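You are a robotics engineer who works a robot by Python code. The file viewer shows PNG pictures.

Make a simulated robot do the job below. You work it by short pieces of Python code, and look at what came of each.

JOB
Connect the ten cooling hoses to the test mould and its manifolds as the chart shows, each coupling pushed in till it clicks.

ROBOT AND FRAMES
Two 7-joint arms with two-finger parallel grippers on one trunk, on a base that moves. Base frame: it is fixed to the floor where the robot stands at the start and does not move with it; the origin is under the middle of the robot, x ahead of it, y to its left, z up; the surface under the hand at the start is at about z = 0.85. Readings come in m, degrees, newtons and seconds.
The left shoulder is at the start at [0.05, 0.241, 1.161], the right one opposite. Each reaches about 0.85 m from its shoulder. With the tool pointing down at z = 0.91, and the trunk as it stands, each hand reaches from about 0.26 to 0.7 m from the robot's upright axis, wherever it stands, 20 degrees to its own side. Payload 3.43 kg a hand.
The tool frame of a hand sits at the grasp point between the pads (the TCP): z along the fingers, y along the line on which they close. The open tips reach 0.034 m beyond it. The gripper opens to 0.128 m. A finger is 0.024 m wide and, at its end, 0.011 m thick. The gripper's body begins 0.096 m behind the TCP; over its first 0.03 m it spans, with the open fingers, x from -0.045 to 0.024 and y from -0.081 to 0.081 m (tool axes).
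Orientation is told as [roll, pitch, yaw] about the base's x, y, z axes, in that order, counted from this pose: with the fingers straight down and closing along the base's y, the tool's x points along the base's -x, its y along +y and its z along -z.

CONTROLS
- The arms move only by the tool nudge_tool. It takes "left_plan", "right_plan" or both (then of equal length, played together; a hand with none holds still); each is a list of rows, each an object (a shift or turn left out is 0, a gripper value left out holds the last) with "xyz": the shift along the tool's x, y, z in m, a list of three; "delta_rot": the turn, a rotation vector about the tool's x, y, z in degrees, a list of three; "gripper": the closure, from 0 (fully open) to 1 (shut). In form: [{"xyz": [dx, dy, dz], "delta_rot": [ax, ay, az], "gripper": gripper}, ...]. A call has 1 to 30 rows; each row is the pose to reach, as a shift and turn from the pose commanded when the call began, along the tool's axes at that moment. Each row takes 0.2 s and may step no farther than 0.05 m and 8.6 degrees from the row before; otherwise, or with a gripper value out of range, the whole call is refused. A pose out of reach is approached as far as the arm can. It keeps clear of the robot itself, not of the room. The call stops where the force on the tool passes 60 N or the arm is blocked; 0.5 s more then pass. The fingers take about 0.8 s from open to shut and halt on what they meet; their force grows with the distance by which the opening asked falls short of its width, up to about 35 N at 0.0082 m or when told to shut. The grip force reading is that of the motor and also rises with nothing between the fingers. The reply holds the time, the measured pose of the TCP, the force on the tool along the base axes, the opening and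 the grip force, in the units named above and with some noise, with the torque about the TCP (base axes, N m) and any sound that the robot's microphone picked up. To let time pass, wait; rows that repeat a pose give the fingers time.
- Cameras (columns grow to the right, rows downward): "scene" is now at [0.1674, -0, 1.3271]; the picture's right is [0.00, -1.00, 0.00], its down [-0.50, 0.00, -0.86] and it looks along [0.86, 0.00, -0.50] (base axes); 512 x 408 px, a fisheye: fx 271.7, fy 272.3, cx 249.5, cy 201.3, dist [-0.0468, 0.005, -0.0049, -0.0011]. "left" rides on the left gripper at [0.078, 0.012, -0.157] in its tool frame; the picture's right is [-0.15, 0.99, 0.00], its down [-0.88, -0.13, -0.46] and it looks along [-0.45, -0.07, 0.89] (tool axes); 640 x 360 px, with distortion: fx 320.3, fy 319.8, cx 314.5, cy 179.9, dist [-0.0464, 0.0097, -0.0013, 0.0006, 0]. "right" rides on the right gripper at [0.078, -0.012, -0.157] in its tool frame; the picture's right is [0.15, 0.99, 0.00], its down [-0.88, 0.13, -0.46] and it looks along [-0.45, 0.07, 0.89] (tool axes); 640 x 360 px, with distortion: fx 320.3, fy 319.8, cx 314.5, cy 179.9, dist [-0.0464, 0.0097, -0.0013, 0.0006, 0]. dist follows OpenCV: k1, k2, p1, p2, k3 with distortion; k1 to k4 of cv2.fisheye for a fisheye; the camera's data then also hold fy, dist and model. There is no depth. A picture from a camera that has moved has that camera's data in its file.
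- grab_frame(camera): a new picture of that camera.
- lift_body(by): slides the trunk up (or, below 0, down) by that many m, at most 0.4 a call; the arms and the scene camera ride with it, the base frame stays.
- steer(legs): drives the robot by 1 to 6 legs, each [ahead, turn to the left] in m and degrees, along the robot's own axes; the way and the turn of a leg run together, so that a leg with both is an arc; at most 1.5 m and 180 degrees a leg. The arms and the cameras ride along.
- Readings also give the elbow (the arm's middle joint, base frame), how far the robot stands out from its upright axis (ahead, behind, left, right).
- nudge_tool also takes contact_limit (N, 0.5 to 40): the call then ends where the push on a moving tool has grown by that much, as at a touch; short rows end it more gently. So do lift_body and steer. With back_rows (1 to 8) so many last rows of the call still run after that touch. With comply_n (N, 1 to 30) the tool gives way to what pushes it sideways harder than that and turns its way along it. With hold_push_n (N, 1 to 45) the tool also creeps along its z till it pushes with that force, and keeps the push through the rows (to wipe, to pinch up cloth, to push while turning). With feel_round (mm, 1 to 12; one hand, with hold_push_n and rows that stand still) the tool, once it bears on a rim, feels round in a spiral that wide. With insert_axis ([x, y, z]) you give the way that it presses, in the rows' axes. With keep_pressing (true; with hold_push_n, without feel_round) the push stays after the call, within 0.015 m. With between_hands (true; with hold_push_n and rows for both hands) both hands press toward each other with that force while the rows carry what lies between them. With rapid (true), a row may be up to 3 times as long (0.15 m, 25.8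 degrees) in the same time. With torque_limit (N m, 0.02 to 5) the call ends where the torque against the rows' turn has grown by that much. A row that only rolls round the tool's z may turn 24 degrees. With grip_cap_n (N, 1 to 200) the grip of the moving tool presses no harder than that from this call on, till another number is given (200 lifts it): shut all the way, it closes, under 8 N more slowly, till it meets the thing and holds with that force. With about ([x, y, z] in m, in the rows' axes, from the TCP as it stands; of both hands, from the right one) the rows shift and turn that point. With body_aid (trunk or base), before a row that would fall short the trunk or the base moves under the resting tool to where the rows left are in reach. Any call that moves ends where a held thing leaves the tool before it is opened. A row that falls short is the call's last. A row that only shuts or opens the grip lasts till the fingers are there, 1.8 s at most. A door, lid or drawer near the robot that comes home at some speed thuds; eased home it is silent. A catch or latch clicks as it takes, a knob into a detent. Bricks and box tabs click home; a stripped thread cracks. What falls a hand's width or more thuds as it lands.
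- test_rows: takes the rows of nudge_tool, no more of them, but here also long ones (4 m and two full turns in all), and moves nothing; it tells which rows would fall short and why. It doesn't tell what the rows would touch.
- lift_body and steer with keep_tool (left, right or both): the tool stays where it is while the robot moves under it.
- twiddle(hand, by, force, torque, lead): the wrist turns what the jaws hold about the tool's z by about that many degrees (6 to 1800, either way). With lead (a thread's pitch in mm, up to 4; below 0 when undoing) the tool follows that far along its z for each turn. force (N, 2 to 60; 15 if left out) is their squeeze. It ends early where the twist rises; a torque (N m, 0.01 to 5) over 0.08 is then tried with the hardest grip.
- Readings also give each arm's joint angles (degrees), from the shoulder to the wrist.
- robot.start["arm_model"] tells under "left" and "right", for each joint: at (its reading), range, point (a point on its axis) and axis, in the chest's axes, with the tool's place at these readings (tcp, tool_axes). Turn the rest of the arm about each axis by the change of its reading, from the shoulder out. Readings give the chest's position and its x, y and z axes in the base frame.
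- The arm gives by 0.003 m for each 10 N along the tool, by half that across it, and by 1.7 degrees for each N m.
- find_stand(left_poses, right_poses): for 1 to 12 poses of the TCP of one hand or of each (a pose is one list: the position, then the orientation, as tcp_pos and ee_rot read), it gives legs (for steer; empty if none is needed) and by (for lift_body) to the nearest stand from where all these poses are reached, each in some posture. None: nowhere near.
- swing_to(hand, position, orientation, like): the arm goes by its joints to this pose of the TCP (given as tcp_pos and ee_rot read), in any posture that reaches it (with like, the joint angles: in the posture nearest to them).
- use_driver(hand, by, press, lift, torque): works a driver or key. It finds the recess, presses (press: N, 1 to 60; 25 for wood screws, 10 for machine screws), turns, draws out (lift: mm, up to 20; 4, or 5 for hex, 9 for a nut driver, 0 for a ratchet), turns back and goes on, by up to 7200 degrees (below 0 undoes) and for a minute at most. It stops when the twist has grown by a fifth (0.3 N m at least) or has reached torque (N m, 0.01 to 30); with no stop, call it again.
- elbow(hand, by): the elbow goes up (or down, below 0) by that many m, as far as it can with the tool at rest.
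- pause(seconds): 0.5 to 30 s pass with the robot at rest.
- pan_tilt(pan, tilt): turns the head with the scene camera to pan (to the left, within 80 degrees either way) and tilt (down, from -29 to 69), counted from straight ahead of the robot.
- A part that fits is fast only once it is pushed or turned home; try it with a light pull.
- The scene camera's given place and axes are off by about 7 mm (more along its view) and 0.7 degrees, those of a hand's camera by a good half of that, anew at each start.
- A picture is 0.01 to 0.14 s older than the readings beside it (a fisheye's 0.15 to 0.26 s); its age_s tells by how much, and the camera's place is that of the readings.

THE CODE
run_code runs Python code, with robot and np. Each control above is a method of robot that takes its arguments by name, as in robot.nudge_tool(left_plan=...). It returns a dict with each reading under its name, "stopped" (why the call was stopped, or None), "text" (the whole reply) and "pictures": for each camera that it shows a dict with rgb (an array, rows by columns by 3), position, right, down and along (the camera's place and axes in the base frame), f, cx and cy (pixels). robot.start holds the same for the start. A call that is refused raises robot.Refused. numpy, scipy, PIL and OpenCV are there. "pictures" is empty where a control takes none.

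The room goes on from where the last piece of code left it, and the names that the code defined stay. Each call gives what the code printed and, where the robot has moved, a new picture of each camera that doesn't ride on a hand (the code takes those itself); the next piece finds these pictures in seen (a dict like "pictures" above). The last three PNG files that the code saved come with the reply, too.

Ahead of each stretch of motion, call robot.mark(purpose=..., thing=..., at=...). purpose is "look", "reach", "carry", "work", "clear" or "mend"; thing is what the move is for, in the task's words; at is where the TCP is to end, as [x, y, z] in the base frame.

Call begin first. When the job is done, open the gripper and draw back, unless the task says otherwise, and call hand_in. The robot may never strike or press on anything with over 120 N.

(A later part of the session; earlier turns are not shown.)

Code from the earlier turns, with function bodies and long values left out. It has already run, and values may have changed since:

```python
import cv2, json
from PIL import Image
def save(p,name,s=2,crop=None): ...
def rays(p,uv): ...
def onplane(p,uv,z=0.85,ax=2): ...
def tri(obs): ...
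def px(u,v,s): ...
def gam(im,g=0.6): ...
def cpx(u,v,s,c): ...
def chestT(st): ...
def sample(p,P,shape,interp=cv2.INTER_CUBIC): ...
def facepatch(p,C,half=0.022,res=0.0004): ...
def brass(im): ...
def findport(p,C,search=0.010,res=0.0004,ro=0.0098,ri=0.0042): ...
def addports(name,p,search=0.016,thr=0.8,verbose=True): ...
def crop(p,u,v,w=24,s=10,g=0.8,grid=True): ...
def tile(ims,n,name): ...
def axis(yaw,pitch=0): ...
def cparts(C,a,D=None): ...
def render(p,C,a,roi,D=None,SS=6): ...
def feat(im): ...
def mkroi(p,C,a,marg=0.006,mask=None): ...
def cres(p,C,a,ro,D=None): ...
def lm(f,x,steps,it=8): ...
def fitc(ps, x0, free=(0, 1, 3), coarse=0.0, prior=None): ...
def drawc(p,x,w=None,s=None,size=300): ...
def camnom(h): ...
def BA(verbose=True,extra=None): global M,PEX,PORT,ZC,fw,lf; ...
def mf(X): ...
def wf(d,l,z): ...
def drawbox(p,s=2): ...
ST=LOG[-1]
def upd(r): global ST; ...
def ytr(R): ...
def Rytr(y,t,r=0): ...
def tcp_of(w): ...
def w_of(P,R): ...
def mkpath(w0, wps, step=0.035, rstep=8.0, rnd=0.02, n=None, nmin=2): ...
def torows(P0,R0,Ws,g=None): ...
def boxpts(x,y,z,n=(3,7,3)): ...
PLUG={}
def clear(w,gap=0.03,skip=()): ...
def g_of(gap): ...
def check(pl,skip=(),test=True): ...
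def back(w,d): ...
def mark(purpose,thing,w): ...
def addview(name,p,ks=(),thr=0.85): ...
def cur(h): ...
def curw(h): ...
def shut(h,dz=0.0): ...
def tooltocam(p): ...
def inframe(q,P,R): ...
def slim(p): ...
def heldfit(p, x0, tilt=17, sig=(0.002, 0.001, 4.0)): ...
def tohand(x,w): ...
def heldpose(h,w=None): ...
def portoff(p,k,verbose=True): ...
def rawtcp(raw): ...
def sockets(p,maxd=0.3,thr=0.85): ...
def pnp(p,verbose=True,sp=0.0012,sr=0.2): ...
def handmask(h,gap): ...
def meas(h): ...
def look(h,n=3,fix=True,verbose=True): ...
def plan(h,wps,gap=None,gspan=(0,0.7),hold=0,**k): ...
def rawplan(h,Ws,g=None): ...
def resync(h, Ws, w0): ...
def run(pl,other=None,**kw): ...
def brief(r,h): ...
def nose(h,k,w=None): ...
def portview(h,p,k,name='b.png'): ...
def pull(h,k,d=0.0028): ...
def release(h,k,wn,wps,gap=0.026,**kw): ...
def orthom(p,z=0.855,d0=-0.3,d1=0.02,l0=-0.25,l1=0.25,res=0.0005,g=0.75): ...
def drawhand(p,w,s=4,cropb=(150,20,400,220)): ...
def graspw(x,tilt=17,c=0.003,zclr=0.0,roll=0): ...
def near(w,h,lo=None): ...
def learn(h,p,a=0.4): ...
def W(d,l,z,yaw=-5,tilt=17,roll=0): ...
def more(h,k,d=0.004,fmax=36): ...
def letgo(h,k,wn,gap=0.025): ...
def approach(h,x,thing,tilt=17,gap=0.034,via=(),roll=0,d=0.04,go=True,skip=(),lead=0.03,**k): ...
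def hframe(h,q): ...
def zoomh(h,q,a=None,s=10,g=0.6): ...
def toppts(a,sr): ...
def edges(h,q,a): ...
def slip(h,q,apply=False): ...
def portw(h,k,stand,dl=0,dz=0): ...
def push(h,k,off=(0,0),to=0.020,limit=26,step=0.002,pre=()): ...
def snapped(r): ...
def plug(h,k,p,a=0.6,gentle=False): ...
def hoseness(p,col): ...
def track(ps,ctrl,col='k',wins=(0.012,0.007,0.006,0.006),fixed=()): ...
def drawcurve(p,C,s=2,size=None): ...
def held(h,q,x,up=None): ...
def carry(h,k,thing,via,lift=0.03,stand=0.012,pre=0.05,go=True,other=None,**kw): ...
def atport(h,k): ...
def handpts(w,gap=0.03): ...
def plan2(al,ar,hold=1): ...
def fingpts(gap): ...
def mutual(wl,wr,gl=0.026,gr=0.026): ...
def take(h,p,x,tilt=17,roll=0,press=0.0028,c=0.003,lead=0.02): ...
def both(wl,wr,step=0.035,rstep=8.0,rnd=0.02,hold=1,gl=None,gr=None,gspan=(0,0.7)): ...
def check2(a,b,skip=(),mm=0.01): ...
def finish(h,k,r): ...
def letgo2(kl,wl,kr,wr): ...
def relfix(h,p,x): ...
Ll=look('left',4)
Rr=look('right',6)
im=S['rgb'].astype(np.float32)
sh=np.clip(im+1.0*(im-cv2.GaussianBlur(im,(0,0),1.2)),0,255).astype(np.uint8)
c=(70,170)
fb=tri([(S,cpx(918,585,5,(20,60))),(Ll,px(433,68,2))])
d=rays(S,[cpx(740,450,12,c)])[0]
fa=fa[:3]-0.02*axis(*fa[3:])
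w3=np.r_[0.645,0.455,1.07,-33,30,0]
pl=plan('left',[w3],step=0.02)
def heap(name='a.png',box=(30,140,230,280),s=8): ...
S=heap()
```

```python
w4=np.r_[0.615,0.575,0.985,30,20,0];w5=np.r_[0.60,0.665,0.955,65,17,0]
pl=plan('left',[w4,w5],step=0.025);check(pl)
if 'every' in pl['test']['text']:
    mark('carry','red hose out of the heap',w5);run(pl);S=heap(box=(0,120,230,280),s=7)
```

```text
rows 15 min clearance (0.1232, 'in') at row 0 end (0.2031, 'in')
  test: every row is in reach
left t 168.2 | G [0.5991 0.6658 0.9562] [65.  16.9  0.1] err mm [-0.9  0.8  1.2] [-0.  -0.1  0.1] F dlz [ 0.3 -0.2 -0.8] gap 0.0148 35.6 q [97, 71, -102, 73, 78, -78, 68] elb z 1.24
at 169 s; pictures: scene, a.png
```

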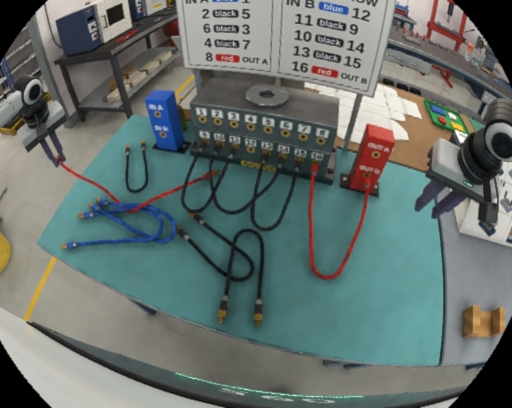

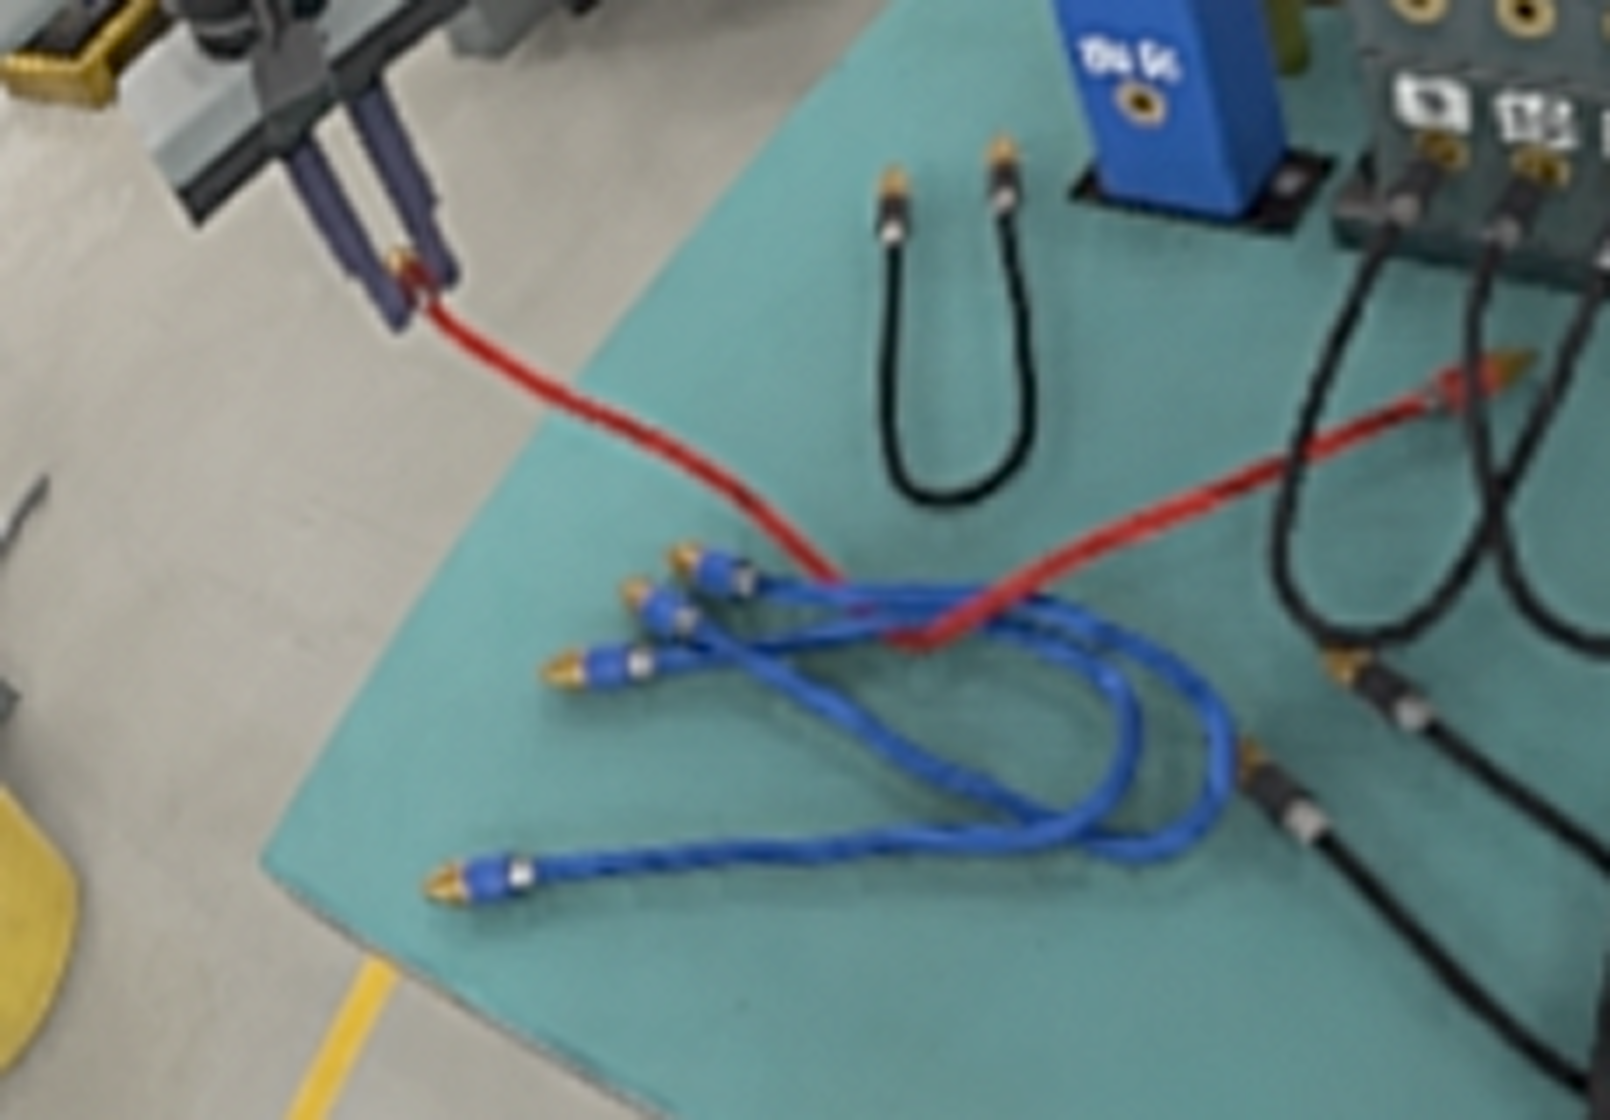

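```python
w6=np.r_[0.59,0.755,0.945,80,22,0]
pl=plan('left',[w6],step=0.02);check(pl)
if 'every' in pl['test']['text']:
    mark('carry','red hose out of the heap',w6);run(pl);S=heap(box=(0,120,230,280),s=7)
```

```text
rows 7 min clearance (0.206, 'in') at row 0 end (0.2459, 'in')
  test: every row is in reach
left t 170.2 | G [0.5888 0.755  0.9453] [79.8 22.2  0. ] err mm [-1.2 -0.   0.3] [-0.2  0.2  0. ] F dlz [ 0.8 -0.8 -0.4] gap 0.0148 35.3 q [92, 67, -102, 56, 75, -74, 71] elb z 1.23
at 171 s; pictures: scene, a.png
```

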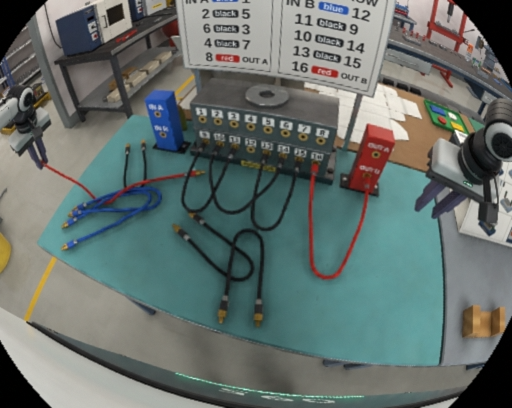

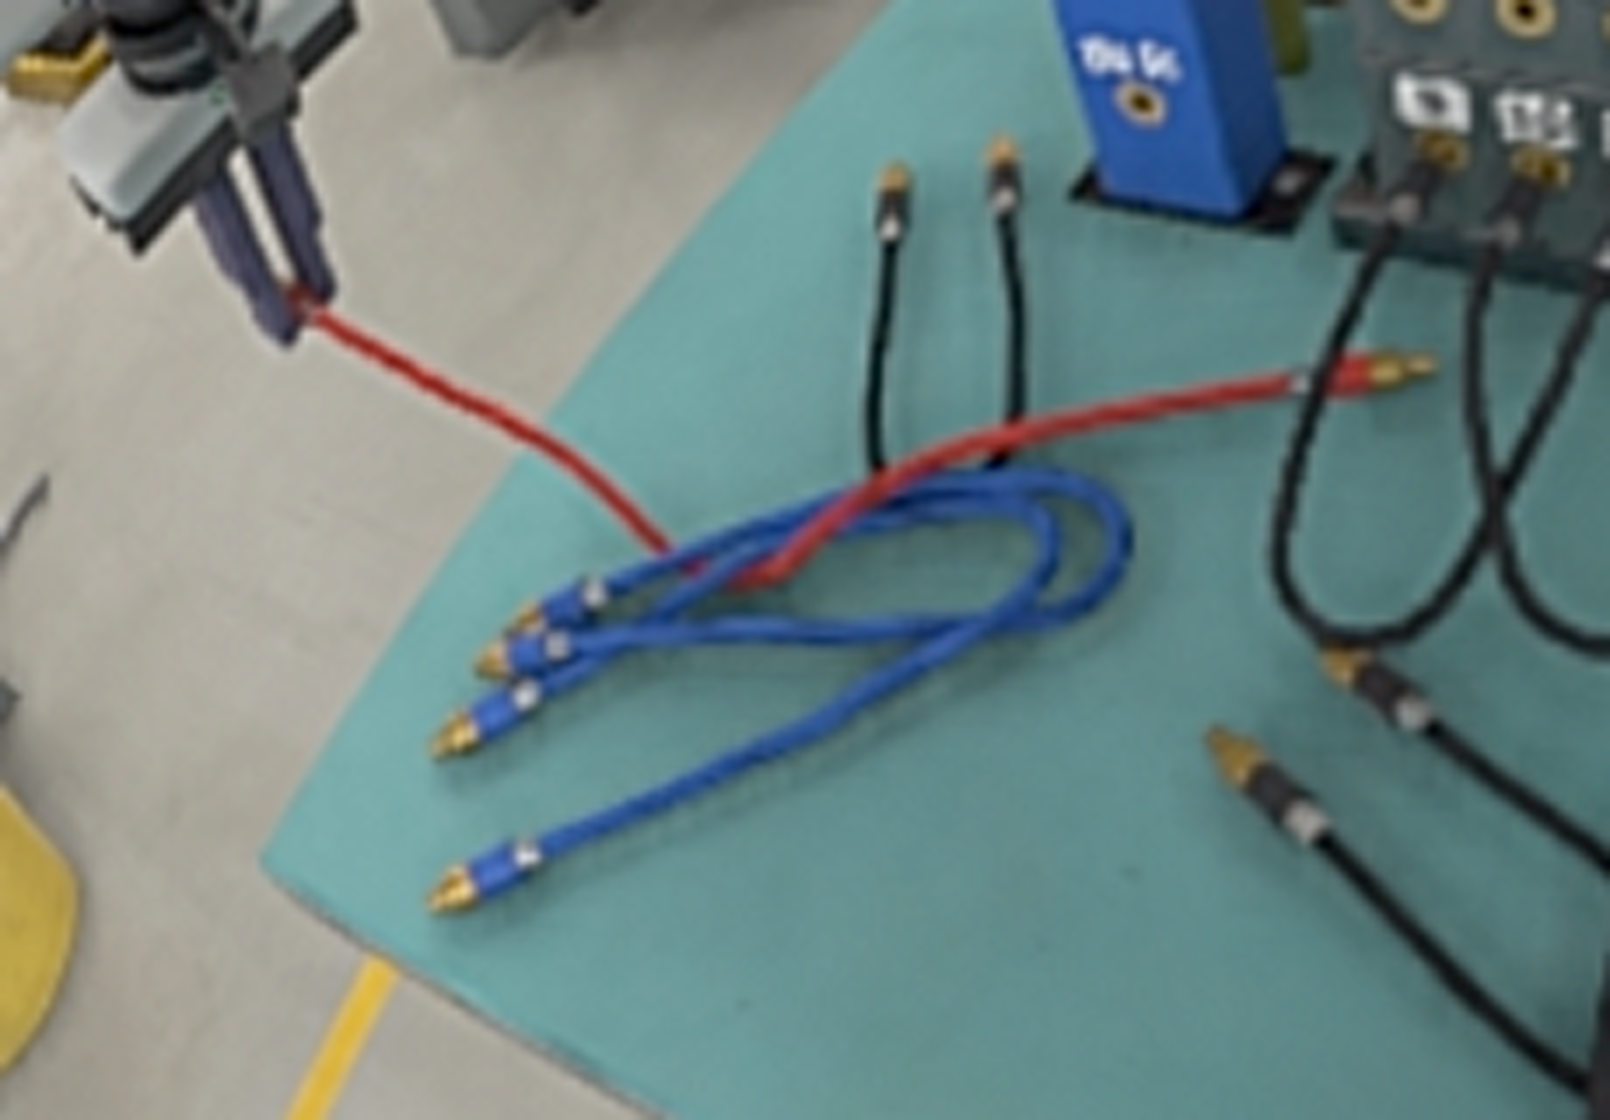

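```python
c=(0,120)
f0=onplane(S,[cpx(1345,377,7,c)],ZC)[0];xb,e=fitc([S],np.r_[f0,-75,0],coarse=0.006);print(xb,e,mf(xb[:3]))
for t in(17,22):
    for rl in(0,3): print(t,rl,clear(graspw(xb,t,roll=rl),0.028))
Image.fromarray(drawc(S,xb,size=500)).save('b.png')
Image.fromarray(orthom(S,z=0.862,d0=-0.45,d1=0.08,l0=0.0,l1=0.6,res=0.0005)).save('a.png')
```

```text
[  0.6974   0.2996   0.8595 -68.8419   0.    ] 0.13943469059087638 [[-0.066   0.1549  0.8595]]
17 0 (-0.0018, 'h9')
17 3 (-0.0024, 'h9')
22 0 (-0.0002, 'h9')
22 3 (0.0, 'h9')
at 171 s; pictures: b.png, a.png
```

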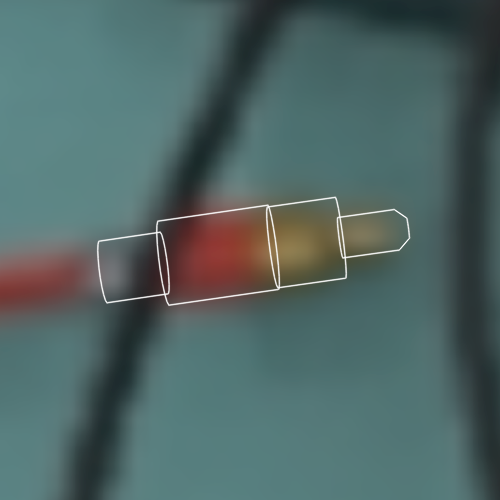

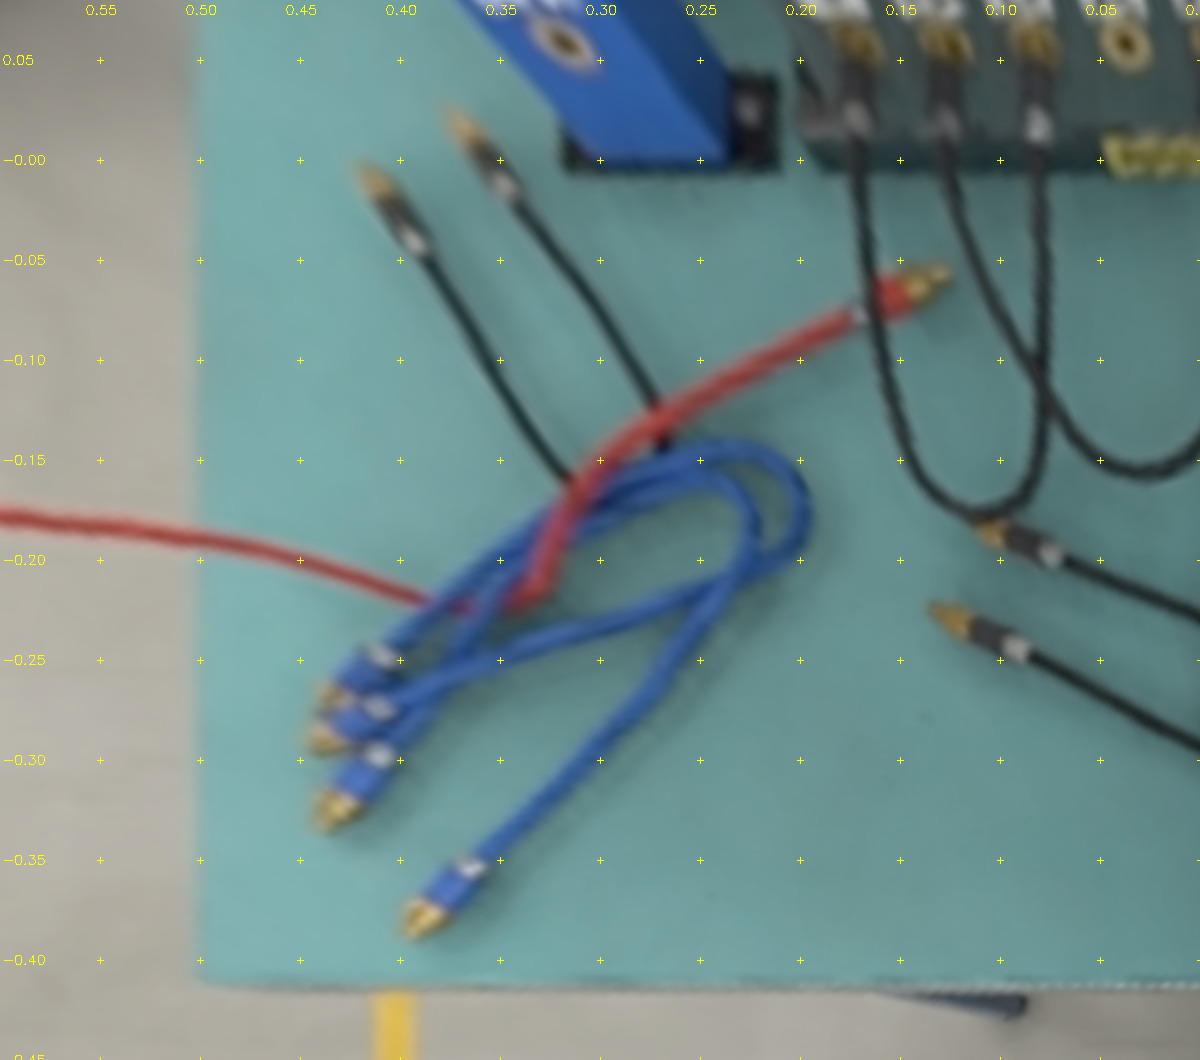

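```python
wl=W(-0.10,0.452,0.8585,-12,16)
pl=plan('left',[W(-0.15,0.53,0.915,35,18),W(-0.10,0.452,0.885,-12,16),wl],step=0.03,hold=1,rnd=0.012);check(pl)
if 'every' in pl['test']['text']:
    mark('mend','red hose wrapped round the blue ones',wl);run(pl)
    run(rawplan('left',[wl,wl],[g_of(0.028)]*2))
    S=look('scene',6);xb2,e=fitc([S],xb,coarse=0.009);print(xb2,e,mf(xb2[:3]))
    w=graspw(xb2,22,0.002);PL_=PLUG.copy();PLUG.clear();print('without hoses',clear(w,0.026));PLUG.update(PL_);print(clear(w,0.026))
    Image.fromarray(orthom(S,z=0.862,d0=-0.45,d1=0.08,l0=0.0,l1=0.6,res=0.0005)).save('a.png')
```

```text
rows 16 min clearance (0.1298, 'in') at row 14 end (0.1298, 'in')
  test: every row is in reach
left t 174.1 | G [0.6901 0.5991 0.858 ] [-11.8  16.1  -0.2] err mm [ 0.6  0.6 -0.5] [ 0.2  0.1 -0.2] F dlz [ 0.1 -0.1  0. ] gap 0.0148 34.8 q [78, 55, -93, 45, 102, -61, -26] elb z 1.19
left t 175.1 | G [0.6886 0.5986 0.8592] [-11.8  16.   -0.2] err mm [-0.9  0.1  0.7] [ 0.2  0.  -0.2] F dlz [-0.   0.3  1.1] gap 0.0278 0.3 q [78, 55, -93, 45, 102, -61, -26] elb z 1.19
[  0.6906   0.3102   0.8595 -48.2781   0.    ] 0.309722798221536 [[-0.0737  0.1649  0.8595]]
without hoses (0.0366, 'in')
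(0.0015, 'h9')
at 175 s; pictures: scene, a.png
```

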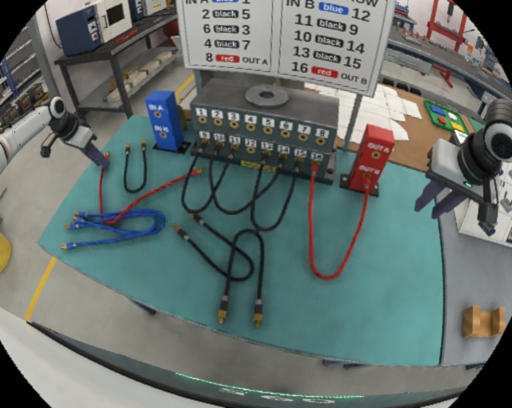

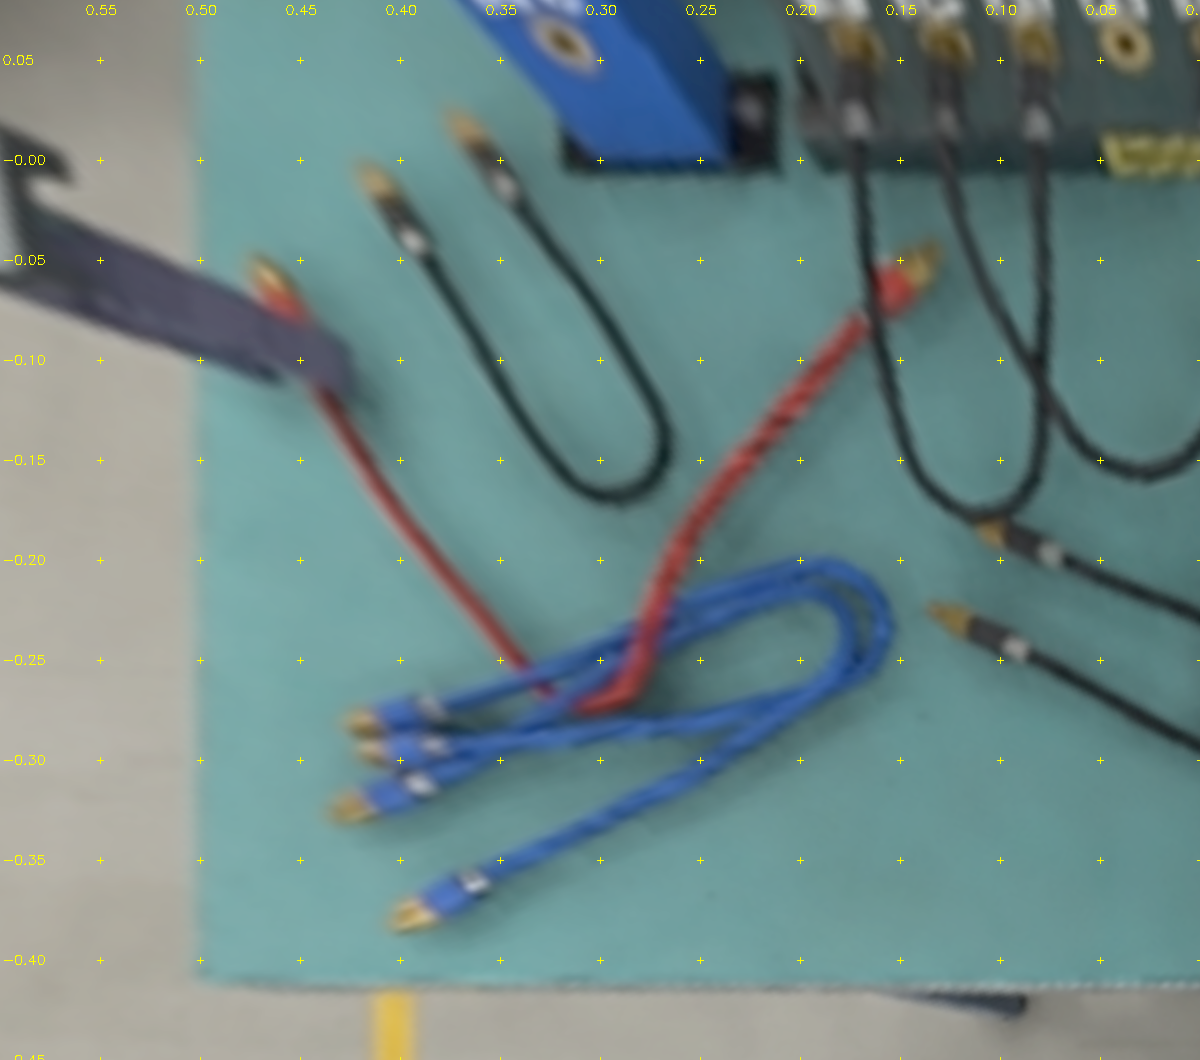

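```python
xb=np.r_[wf(-0.064,0.154,ZC),-50,0];wg=graspw(xb,25,0.002);wp=wg+np.r_[-0.04*axis(xb[3])+[0,0,0.055],0,0,0]
pl=plan('left',[back(wl,0.045),wp],gap=0.026,hold=1);c=check(pl)
if c>0.003:
    mark('reach','other coupling of the second red hose',wg);run(pl)
    p=look('left',4);learn('left',p);S=look('scene',4);x,e=fitc([p],xb,coarse=0.006);print(x,e,mf(x[:3]));x2,e2=fitc([p,S],x,free=(0,1,2,3,4));print(x2,e2)
    Image.fromarray(np.hstack([gam(cv2.resize(p['rgb'],(1067,600),interpolation=cv2.INTER_CUBIC)[:,33:1033],0.8),drawc(p,x,size=600)])).save('a.png')
```

```text
rows 12 min clearance (0.0169, 'h9') at row 10 end (0.0169, 'h9')
  test: every row is in reach
left t 177.8 | G [0.6738 0.3264 0.9141] [-49.8  25.1  -0. ] err mm [-1.4 -0.9  0.6] [ 0.2  0.1 -0. ] F dlz [0.5 0.  0.4] gap 0.0267 0.1 q [85, 57, -95, 87, 98, -57, -24] elb z 1.21
pnp ['IB'] res 0.0 shift mm [0.5 0.2 0.7] [-0.   -0.09  0.03] G shift [0.8 0.2 0.8]
[  0.6985   0.3006   0.8595 -50.292    0.    ] 0.040881577950129006 [[-0.065   0.156   0.8595]]
[  0.6986   0.3005   0.8594 -50.3028   0.5248] 0.04551509694246826
at 178 s; pictures: scene, a.png
```

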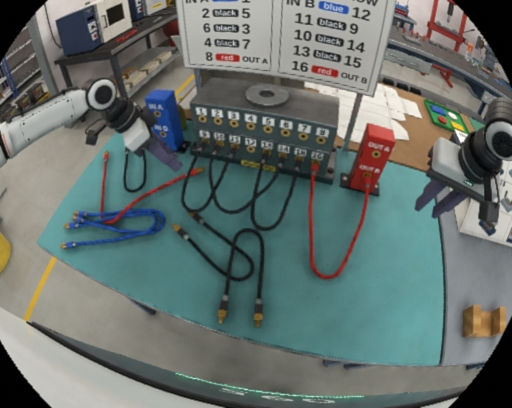

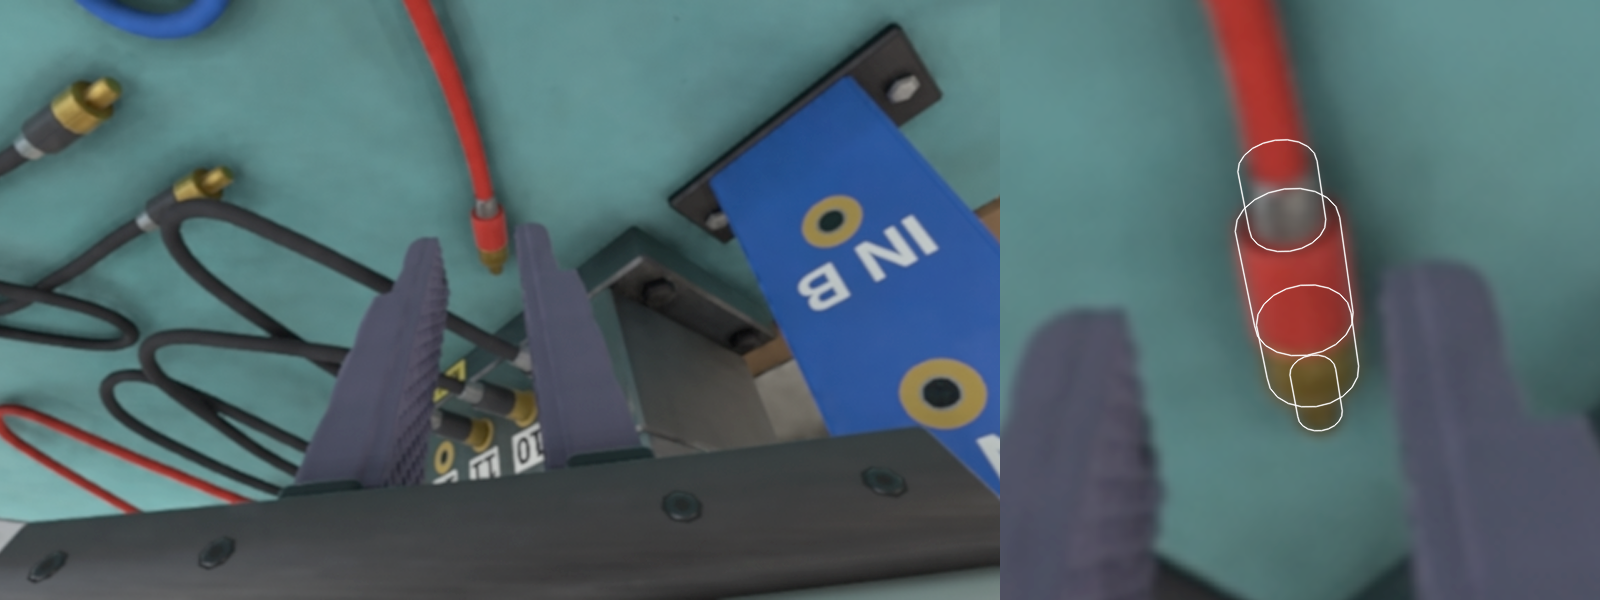

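```python
wg=graspw(x,24,0.003);run(plan('left',[wg+np.r_[-0.022*axis(x[3])+[0,0,0.018],0,0,0]],step=0.02))
q=take('left',p,x,tilt=24,press=0.0025)
if 0.012<ST['left_finger_gap']<0.017:
    wps=[W(-0.095,0.195,0.872,-48,24),W(-0.19,0.235,0.98,-50,26),W(-0.30,0.27,1.06,-60,30)]
    pl=plan('left',wps,step=0.028,hold=1,rnd=0.012);c=check(pl)
    if 'every' in pl['test']['text']:
        mark('mend','red hose wrapped round the blue ones',wps[-1]);run(pl);S=heap(box=(0,100,230,280),s=7)
```

```text
left t 179.3 | G [0.6861 0.3157 0.8763] [-50.3  23.8  -0.2] err mm [-0.6  0.9 -0. ] [-0.  -0.2 -0.2] F dlz [-0.7 -1.   0.1] gap 0.0267 0.1 q [82, 51, -97, 81, 98, -54, -26] elb z 1.20
left t 180.5 | G [0.6992 0.2979 0.8576] [-50.3  23.8  -0.3] err mm [-1.5 -0.   1.8] [-0.  -0.2 -0.3] F dlz [-3.5  0.4  4.8] gap 0.0269 0.0 q [79, 47, -97, 76, 97, -52, -26] elb z 1.18
left t 181.3 | G [0.7021 0.2972 0.8577] [-50.2  23.9  -0. ] err mm [ 1.3 -0.7  1.9] [ 0.  -0.1 -0. ] F dlz [0.2 1.3 3.1] gap 0.0149 34.6 q [80, 46, -97, 76, 97, -52, -26] elb z 1.19
   in hand [-0.0043  0.0003  0.0016  0.      0.    ] 0.27 | up by picture pose 0.0013
rows 16 min clearance (0.001, 'h9') at row 0 end (0.2716, 'h9')
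  test: every row is in reach
left t 184.8 | G [0.4741 0.4352 1.0604] [-60.3  30.   -0.2] err mm [-0.3  0.5  0.4] [-0.3 -0.  -0.2] F dlz [ 0.  -0.3 -0.7] gap 0.0149 34.5 q [93, 99, -80, 112, 116, -81, -47] elb z 1.23
at 185 s; pictures: scene, b.png, a.png
```

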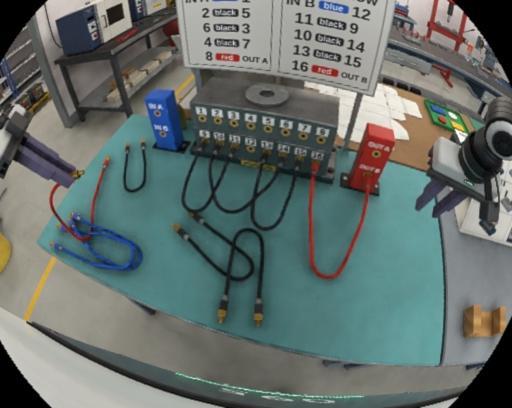

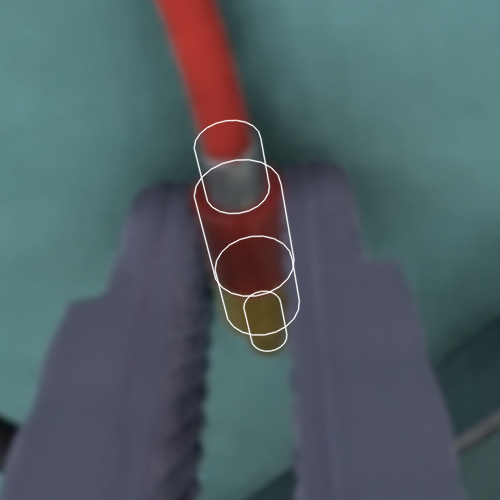

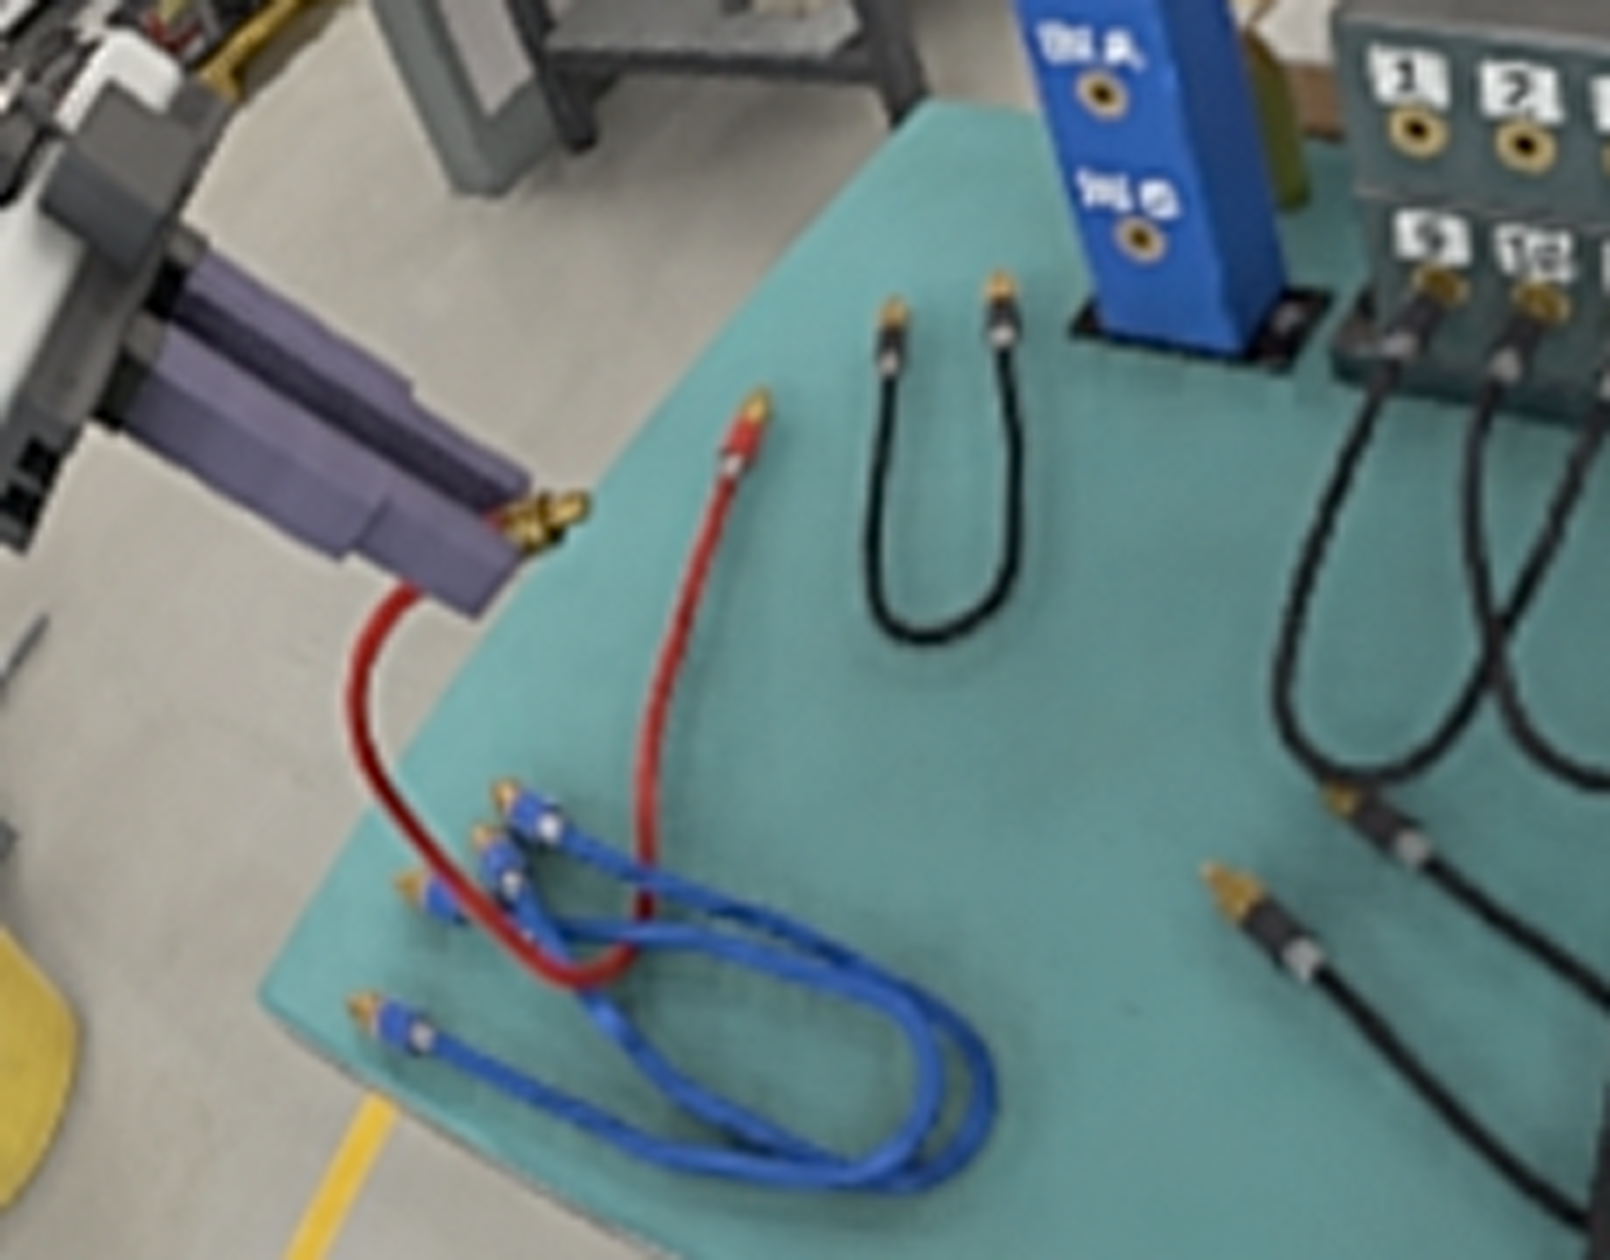

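```python
w7=np.r_[0.51,0.455,1.20,-60,42,0]
pl=plan('left',[w7],step=0.025,hold=1);check(pl)
if 'every' in pl['test']['text']:
    mark('carry','red hose out of the heap',w7);run(pl);S=heap(box=(0,100,230,280),s=7)
```

```text
rows 9 min clearance (0.2744, 'h9') at row 0 end (0.3017, 'in')
  test: every row is in reach
left t 187.4 | G [0.5114 0.4554 1.202 ] [-60.4  41.9  -0.3] err mm [1.4 0.4 2. ] [-0.4 -0.1 -0.3] F dlz [ 0.2 -0.8 -0.9] gap 0.0149 34.9 q [100, 88, -67, 91, 126, -97, -46] elb z 1.24
at 188 s; pictures: scene, a.png
```

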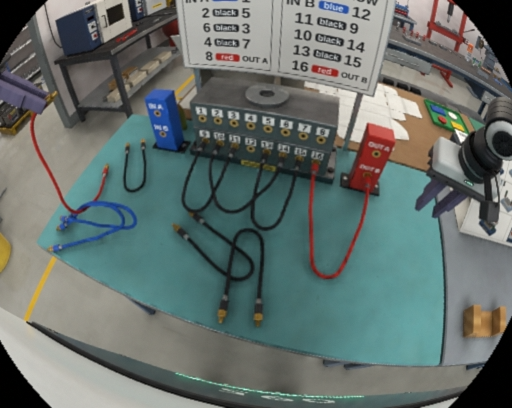

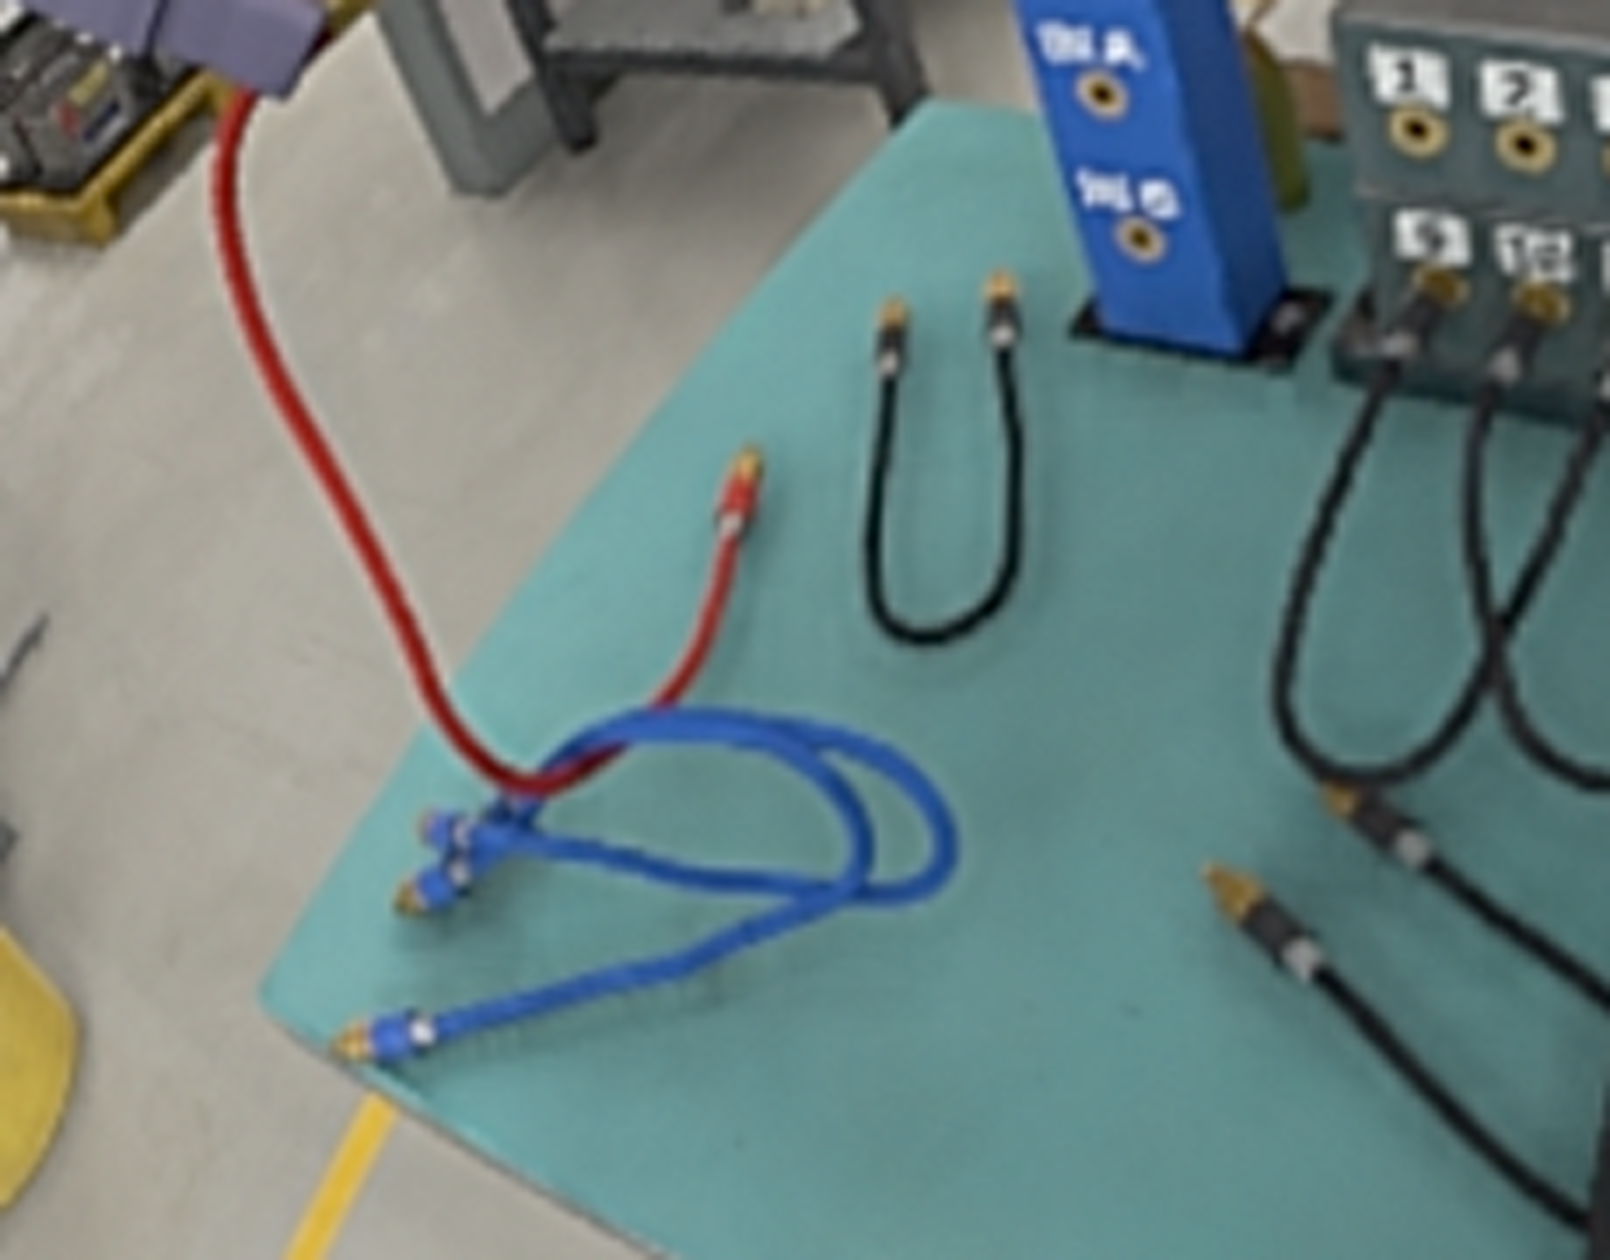

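```python
w8=np.r_[0.60,0.44,1.275,-60,52,0]
pl=plan('left',[w8],step=0.02,hold=2);check(pl)
if 'every' in pl['test']['text']:
    mark('carry','red hose out of the heap',w8);run(pl);S=heap(box=(0,100,230,280),s=7)
```

```text
rows 10 min clearance (0.2848, 'in') at row 5 end (0.2854, 'in')
  test: every row is in reach
left t 191.3 | G [0.6003 0.4405 1.2757] [-60.1  51.7   0. ] err mm [0.3 0.5 0.7] [-0.1 -0.3  0. ] F dlz [ 0.4 -0.2 -0.2] gap 0.0146 34.9 q [103, 71, -63, 69, 125, -98, -47] elb z 1.26
at 192 s; pictures: scene, a.png
```

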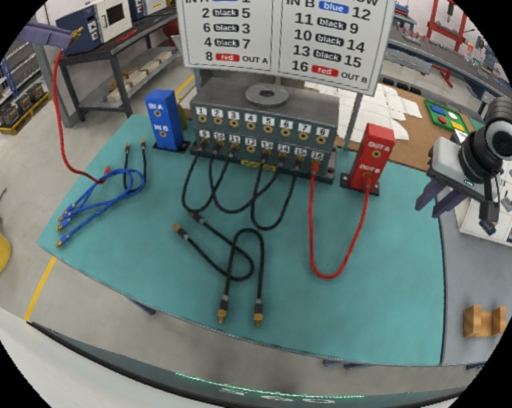

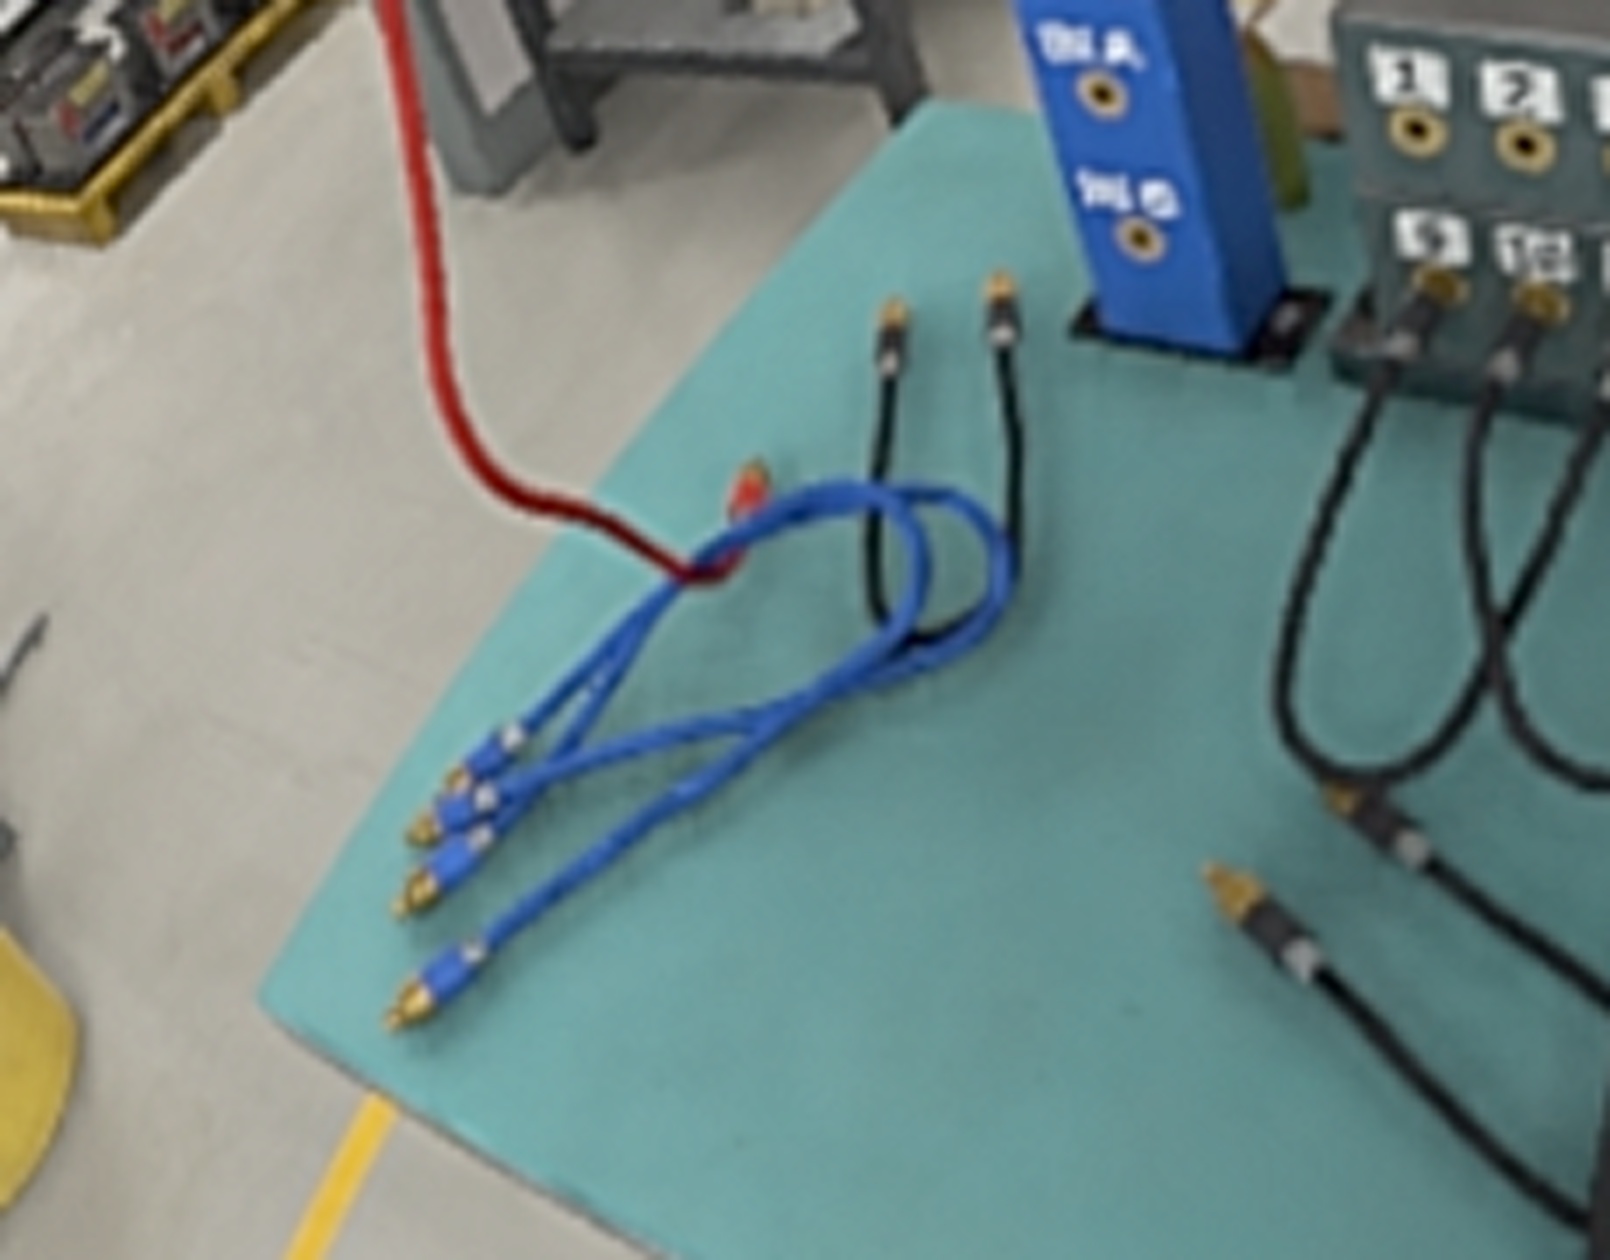

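```python
w9=np.r_[0.575,0.43,1.39,-60,66,0]
pl=plan('left',[w9],step=0.018,hold=2);check(pl)
if 'every' in pl['test']['text']:
    mark('carry','red hose out of the heap',w9);run(pl);S=heap(box=(0,60,230,280),s=6)
```

```text
rows 11 min clearance (0.2895, 'in') at row 0 end (0.3504, 'chart')
  test: every row is in reach
left t 193.8 | G [0.5772 0.4313 1.39  ] [-60.1  66.2  -0.2] err mm [2.2 1.3 0. ] [-0.1  0.2 -0.2] F dlz [-0.   0.1 -1.2] gap 0.0146 35.1 q [110, 69, -57, 64, 132, -98, -40] elb z 1.28
at 194 s; pictures: scene, a.png
```

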